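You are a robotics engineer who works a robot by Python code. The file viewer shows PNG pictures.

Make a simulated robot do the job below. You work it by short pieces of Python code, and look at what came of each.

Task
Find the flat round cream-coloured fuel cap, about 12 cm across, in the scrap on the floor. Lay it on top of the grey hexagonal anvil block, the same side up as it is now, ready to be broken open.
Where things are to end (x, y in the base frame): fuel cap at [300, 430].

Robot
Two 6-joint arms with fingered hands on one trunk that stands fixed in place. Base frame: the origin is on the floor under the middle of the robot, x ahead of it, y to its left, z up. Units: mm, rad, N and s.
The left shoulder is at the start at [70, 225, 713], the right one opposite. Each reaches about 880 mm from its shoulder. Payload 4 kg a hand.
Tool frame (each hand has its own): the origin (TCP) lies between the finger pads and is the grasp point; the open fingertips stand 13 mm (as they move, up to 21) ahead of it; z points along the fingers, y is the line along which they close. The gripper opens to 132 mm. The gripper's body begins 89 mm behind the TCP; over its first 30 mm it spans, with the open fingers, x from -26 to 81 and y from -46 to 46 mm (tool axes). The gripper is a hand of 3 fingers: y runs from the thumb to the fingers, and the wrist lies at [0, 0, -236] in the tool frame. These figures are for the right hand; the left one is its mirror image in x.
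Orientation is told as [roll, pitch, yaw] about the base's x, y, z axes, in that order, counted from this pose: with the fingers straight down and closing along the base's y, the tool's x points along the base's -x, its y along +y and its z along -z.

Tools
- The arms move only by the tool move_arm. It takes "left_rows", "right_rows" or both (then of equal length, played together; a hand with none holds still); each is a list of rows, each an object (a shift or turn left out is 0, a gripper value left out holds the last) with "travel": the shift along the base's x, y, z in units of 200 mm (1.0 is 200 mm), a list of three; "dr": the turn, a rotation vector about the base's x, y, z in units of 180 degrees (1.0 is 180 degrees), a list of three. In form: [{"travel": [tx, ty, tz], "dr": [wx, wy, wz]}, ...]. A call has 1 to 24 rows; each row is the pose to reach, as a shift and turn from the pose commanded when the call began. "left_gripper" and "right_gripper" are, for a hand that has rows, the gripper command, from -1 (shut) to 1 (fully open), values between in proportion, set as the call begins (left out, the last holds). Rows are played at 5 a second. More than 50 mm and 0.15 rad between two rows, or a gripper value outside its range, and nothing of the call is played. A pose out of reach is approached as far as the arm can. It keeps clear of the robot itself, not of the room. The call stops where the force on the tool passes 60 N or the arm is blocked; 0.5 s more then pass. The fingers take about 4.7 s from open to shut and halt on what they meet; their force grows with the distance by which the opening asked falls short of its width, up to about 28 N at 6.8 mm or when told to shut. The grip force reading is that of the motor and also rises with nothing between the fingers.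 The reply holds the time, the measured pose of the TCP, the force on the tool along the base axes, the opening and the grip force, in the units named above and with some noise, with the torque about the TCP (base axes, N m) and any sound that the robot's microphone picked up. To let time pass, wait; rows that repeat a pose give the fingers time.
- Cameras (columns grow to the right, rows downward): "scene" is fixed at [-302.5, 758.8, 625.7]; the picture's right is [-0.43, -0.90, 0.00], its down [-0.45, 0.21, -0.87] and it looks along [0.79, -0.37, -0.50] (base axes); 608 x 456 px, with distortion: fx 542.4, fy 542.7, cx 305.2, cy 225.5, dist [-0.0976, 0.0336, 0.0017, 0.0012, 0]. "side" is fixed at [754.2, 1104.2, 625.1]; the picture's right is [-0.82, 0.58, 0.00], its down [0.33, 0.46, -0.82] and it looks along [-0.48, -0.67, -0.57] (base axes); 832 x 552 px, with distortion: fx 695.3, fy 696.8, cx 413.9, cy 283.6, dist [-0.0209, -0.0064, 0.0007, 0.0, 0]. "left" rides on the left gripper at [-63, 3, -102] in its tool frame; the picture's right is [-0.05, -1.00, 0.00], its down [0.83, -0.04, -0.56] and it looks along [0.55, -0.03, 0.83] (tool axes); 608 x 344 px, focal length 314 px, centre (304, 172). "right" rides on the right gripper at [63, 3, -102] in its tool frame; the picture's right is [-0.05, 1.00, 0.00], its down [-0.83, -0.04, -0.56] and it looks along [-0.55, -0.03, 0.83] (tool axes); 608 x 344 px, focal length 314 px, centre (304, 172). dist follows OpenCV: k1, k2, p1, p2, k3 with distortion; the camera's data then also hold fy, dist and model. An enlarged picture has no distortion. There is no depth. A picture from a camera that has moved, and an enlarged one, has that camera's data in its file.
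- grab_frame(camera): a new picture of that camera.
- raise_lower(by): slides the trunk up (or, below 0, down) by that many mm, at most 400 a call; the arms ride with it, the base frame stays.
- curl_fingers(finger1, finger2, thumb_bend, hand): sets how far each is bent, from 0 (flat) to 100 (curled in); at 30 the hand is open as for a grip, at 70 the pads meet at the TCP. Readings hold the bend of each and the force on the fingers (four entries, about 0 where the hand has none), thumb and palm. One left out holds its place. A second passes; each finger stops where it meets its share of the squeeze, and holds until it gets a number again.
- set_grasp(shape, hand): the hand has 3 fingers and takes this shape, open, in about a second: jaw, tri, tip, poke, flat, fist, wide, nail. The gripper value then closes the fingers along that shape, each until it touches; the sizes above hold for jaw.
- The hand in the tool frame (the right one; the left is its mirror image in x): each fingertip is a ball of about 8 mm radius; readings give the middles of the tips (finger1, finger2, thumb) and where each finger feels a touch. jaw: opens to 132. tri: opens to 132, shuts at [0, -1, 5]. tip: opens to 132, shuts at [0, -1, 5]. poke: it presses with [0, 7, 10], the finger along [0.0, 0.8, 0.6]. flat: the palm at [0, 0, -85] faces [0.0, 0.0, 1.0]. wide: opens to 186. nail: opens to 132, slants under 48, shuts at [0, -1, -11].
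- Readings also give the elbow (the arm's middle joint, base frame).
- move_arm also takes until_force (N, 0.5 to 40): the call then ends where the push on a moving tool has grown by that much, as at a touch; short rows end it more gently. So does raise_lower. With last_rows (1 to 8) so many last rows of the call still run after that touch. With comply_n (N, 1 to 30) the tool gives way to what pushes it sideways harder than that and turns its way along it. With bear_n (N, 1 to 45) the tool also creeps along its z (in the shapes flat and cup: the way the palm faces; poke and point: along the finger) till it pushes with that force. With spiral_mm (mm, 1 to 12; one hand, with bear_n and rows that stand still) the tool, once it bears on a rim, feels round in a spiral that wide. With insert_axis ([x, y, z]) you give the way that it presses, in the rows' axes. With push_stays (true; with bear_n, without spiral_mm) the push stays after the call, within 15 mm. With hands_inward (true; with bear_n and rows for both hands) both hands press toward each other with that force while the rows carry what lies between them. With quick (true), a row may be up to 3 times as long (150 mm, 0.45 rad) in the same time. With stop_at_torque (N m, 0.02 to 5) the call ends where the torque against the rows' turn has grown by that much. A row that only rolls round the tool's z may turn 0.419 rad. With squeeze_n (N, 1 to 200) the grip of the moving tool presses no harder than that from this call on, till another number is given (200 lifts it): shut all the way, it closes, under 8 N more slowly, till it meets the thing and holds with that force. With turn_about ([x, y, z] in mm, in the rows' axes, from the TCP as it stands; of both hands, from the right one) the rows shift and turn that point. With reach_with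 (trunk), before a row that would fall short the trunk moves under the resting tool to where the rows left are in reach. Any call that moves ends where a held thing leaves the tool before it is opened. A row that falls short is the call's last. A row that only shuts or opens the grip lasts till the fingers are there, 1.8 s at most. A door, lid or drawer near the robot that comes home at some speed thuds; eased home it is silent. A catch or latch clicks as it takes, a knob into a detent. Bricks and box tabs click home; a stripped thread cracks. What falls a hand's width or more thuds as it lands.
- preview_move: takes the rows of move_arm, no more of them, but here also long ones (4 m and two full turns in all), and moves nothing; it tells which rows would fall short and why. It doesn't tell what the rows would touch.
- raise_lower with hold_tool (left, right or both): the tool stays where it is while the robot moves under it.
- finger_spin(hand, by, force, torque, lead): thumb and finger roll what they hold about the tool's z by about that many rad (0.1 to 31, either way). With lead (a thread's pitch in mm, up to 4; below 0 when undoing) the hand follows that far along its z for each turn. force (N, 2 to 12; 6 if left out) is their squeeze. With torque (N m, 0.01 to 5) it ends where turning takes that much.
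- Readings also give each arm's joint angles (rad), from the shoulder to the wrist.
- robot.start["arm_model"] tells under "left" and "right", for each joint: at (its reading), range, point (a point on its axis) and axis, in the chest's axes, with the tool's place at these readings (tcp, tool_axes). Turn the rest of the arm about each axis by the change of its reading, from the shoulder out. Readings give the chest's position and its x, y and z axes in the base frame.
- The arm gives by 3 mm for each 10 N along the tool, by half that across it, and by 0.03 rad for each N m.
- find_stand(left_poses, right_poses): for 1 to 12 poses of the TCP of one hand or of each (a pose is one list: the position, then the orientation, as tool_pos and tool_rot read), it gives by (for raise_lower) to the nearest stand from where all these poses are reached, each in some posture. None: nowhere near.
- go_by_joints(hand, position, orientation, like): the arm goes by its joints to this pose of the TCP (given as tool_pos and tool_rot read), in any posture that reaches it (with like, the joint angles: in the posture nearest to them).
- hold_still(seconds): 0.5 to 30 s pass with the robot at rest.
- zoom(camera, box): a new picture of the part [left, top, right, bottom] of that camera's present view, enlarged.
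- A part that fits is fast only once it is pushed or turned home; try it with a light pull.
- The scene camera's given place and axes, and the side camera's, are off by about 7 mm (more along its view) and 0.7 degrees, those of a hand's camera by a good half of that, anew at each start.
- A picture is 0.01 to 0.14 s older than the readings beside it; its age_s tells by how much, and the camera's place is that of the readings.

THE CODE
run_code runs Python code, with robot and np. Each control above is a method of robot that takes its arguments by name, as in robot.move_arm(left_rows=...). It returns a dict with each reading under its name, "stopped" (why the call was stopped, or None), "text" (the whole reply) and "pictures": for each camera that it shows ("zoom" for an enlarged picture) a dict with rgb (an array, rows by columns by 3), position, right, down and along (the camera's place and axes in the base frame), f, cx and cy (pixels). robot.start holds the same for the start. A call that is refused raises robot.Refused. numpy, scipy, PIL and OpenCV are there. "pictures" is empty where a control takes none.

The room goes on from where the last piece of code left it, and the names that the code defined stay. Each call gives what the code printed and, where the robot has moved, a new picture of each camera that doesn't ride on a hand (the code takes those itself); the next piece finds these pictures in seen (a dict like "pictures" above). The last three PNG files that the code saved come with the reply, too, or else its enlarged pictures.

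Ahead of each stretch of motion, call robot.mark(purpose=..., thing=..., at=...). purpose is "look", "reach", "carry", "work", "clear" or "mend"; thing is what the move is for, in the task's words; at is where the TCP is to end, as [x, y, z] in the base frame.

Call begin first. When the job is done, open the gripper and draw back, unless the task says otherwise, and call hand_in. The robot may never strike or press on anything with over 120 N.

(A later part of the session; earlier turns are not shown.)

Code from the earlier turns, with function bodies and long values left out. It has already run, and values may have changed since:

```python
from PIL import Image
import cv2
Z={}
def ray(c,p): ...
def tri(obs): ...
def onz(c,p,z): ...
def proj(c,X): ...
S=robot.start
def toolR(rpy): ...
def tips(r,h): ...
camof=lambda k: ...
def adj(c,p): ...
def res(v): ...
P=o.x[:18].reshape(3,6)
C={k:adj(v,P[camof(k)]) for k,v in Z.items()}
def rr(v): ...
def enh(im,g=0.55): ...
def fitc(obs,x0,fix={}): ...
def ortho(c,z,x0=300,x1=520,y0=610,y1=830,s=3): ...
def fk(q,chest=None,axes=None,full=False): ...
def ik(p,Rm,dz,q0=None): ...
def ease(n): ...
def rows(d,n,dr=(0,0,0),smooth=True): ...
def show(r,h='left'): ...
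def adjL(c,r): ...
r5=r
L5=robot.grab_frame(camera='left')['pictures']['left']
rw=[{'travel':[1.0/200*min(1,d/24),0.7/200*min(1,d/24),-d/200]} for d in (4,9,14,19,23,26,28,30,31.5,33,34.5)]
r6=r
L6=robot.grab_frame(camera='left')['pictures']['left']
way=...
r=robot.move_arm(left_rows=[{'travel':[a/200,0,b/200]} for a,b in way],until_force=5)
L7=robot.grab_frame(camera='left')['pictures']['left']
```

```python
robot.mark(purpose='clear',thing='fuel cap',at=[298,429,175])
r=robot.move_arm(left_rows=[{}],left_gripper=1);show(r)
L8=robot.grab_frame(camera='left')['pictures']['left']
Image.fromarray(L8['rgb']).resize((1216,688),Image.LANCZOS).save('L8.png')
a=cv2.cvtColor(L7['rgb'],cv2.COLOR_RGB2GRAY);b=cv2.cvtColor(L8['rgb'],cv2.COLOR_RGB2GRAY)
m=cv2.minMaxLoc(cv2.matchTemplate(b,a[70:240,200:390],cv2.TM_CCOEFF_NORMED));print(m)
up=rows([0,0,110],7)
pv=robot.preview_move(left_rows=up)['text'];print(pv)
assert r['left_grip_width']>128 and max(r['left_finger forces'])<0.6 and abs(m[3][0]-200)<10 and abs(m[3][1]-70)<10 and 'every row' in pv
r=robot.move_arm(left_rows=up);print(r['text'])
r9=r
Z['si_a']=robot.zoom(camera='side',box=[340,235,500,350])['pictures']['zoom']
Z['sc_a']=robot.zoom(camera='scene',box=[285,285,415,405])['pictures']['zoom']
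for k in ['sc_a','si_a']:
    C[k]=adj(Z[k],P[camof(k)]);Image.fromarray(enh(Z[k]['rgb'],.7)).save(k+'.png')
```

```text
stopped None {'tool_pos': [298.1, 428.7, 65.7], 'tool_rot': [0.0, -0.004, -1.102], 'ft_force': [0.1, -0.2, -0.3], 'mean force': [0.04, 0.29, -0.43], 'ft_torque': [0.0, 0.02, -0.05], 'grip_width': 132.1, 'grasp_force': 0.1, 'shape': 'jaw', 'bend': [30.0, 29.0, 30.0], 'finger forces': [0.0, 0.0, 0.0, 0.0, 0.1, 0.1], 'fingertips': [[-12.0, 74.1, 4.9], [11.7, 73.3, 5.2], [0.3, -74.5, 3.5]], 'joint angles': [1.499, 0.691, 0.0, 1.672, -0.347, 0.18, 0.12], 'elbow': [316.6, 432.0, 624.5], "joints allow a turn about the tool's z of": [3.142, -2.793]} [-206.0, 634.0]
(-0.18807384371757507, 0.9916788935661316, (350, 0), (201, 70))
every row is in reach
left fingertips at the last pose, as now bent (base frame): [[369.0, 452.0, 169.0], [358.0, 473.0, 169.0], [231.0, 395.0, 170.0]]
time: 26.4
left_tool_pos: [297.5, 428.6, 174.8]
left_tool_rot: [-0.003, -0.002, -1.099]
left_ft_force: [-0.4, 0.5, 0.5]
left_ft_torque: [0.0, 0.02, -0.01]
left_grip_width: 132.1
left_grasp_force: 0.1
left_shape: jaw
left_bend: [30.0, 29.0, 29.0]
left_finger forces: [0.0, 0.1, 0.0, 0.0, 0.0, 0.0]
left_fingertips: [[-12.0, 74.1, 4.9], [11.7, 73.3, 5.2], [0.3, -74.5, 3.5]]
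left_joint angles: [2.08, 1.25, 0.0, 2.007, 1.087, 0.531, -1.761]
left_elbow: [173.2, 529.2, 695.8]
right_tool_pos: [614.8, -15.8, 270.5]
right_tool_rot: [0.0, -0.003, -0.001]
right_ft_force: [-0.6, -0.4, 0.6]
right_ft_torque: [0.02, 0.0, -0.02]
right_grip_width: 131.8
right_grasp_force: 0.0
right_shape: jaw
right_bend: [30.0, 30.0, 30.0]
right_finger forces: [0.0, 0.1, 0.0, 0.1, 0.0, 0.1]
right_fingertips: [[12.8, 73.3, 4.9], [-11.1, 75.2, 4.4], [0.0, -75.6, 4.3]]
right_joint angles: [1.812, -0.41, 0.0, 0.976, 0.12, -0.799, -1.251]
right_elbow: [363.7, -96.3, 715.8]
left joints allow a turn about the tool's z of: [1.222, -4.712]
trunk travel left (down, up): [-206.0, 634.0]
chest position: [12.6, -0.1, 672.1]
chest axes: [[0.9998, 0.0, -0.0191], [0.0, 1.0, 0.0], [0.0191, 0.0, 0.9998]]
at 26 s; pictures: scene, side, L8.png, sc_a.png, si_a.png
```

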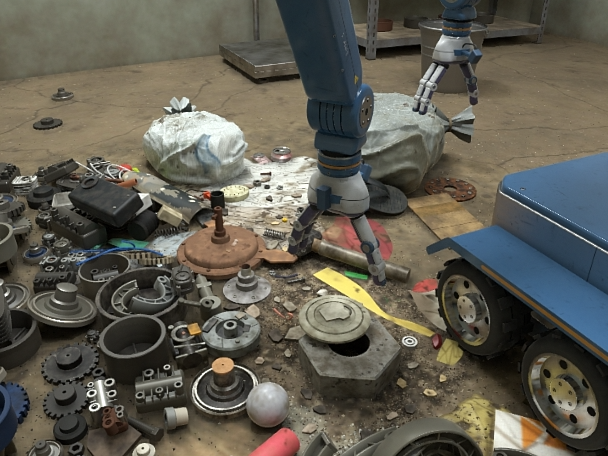

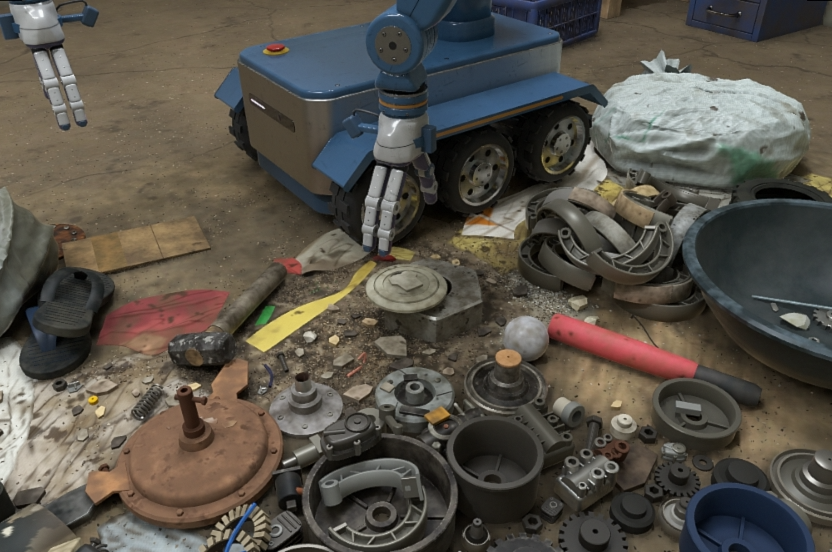

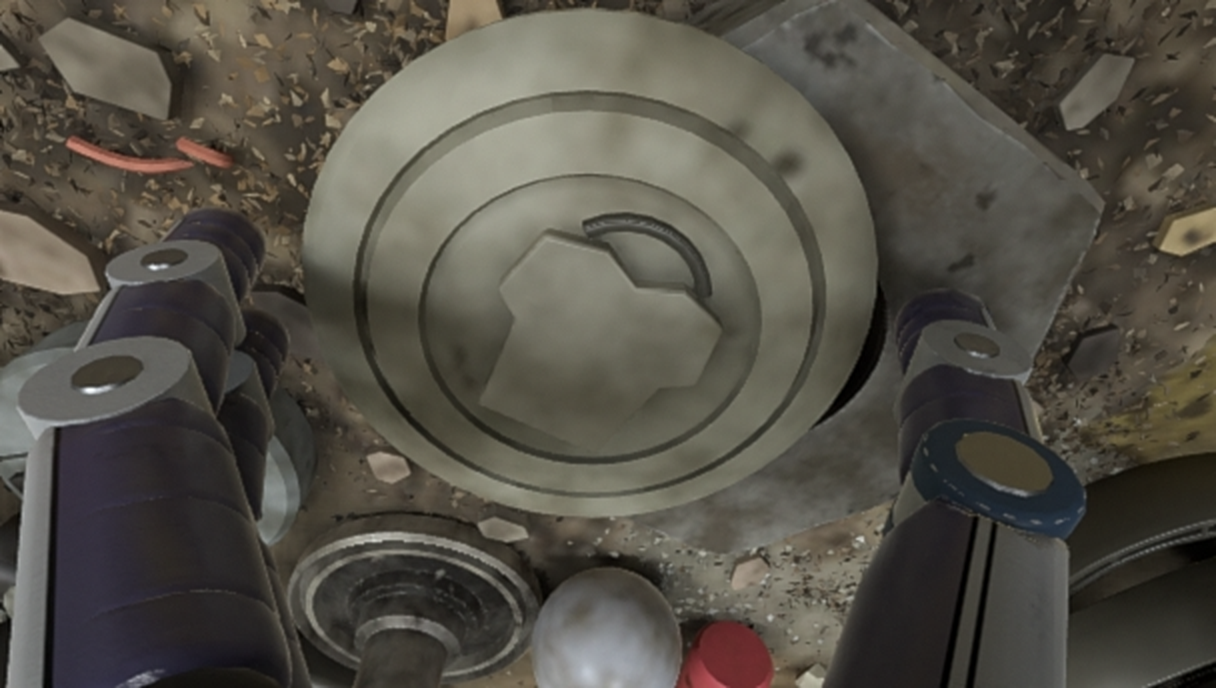

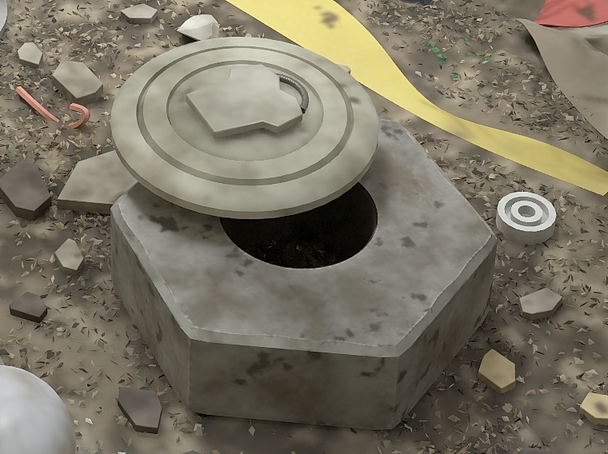

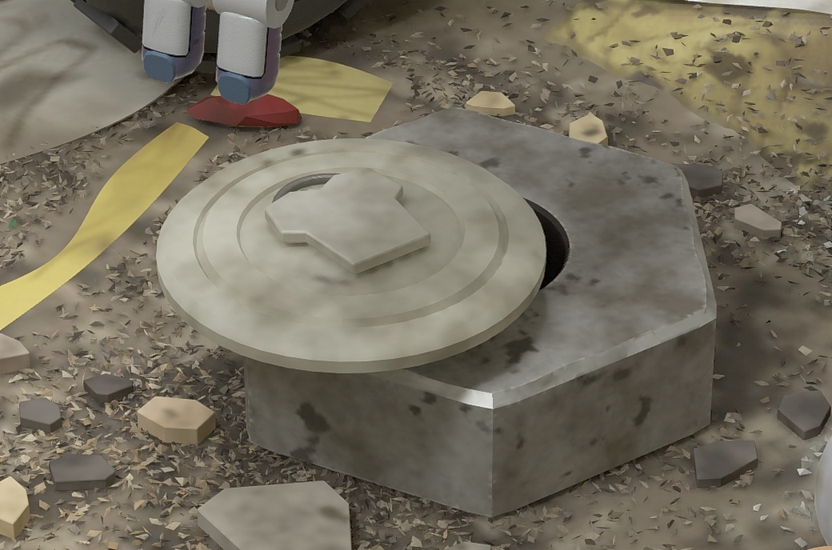

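```python
print(fitc([('sc_a',1,[(111,120),(130,167),(180,198),(250,212),(320,196),(365,162),(379,122),(340,68),(235,37),(150,62)]),('si_a',1,[(157,250),(190,310),(250,345),(350,362),(450,346),(520,300),(546,245),(480,168),(350,138),(230,163)])],[298,429,63,58]))
d=np.abs(cv2.GaussianBlur(seen['side']['rgb'],(5,5),0).astype(int)-cv2.GaussianBlur(S['pictures']['side']['rgb'],(5,5),0)).max(2)
Image.fromarray(np.clip(d*4,0,255).astype(np.uint8)).save('diff.png')
```

```text
(array([296.7, 428.6,  64.1,  57.8]), array([-0.3,  0.4, -0.1,  0.7, -0.9, -0.8,  0.6, -0.5,  0.6, -1. ,  0. ,
       -0.8, -0.1,  0.8,  0.9, -0.6,  0.3, -0.8,  0.8,  0.8]))
at 26 s; pictures: diff.png
```

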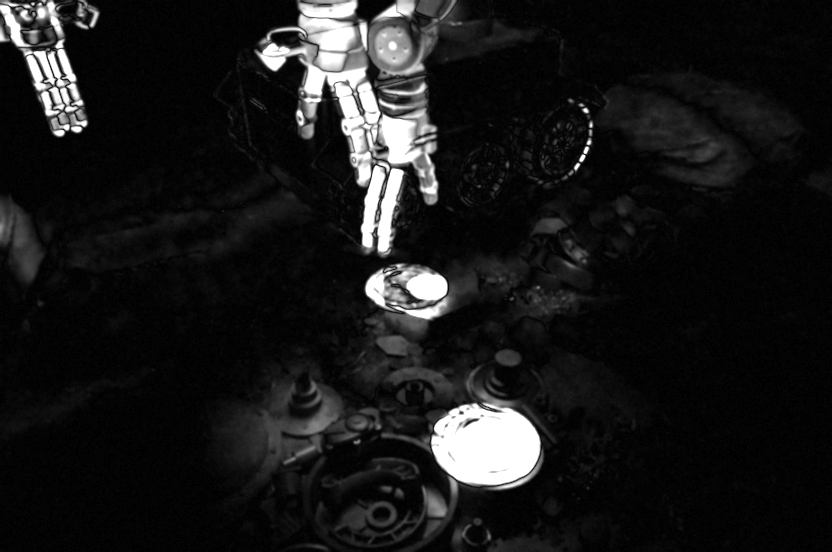

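Request:
hand_in()

```text
Handed in.
```

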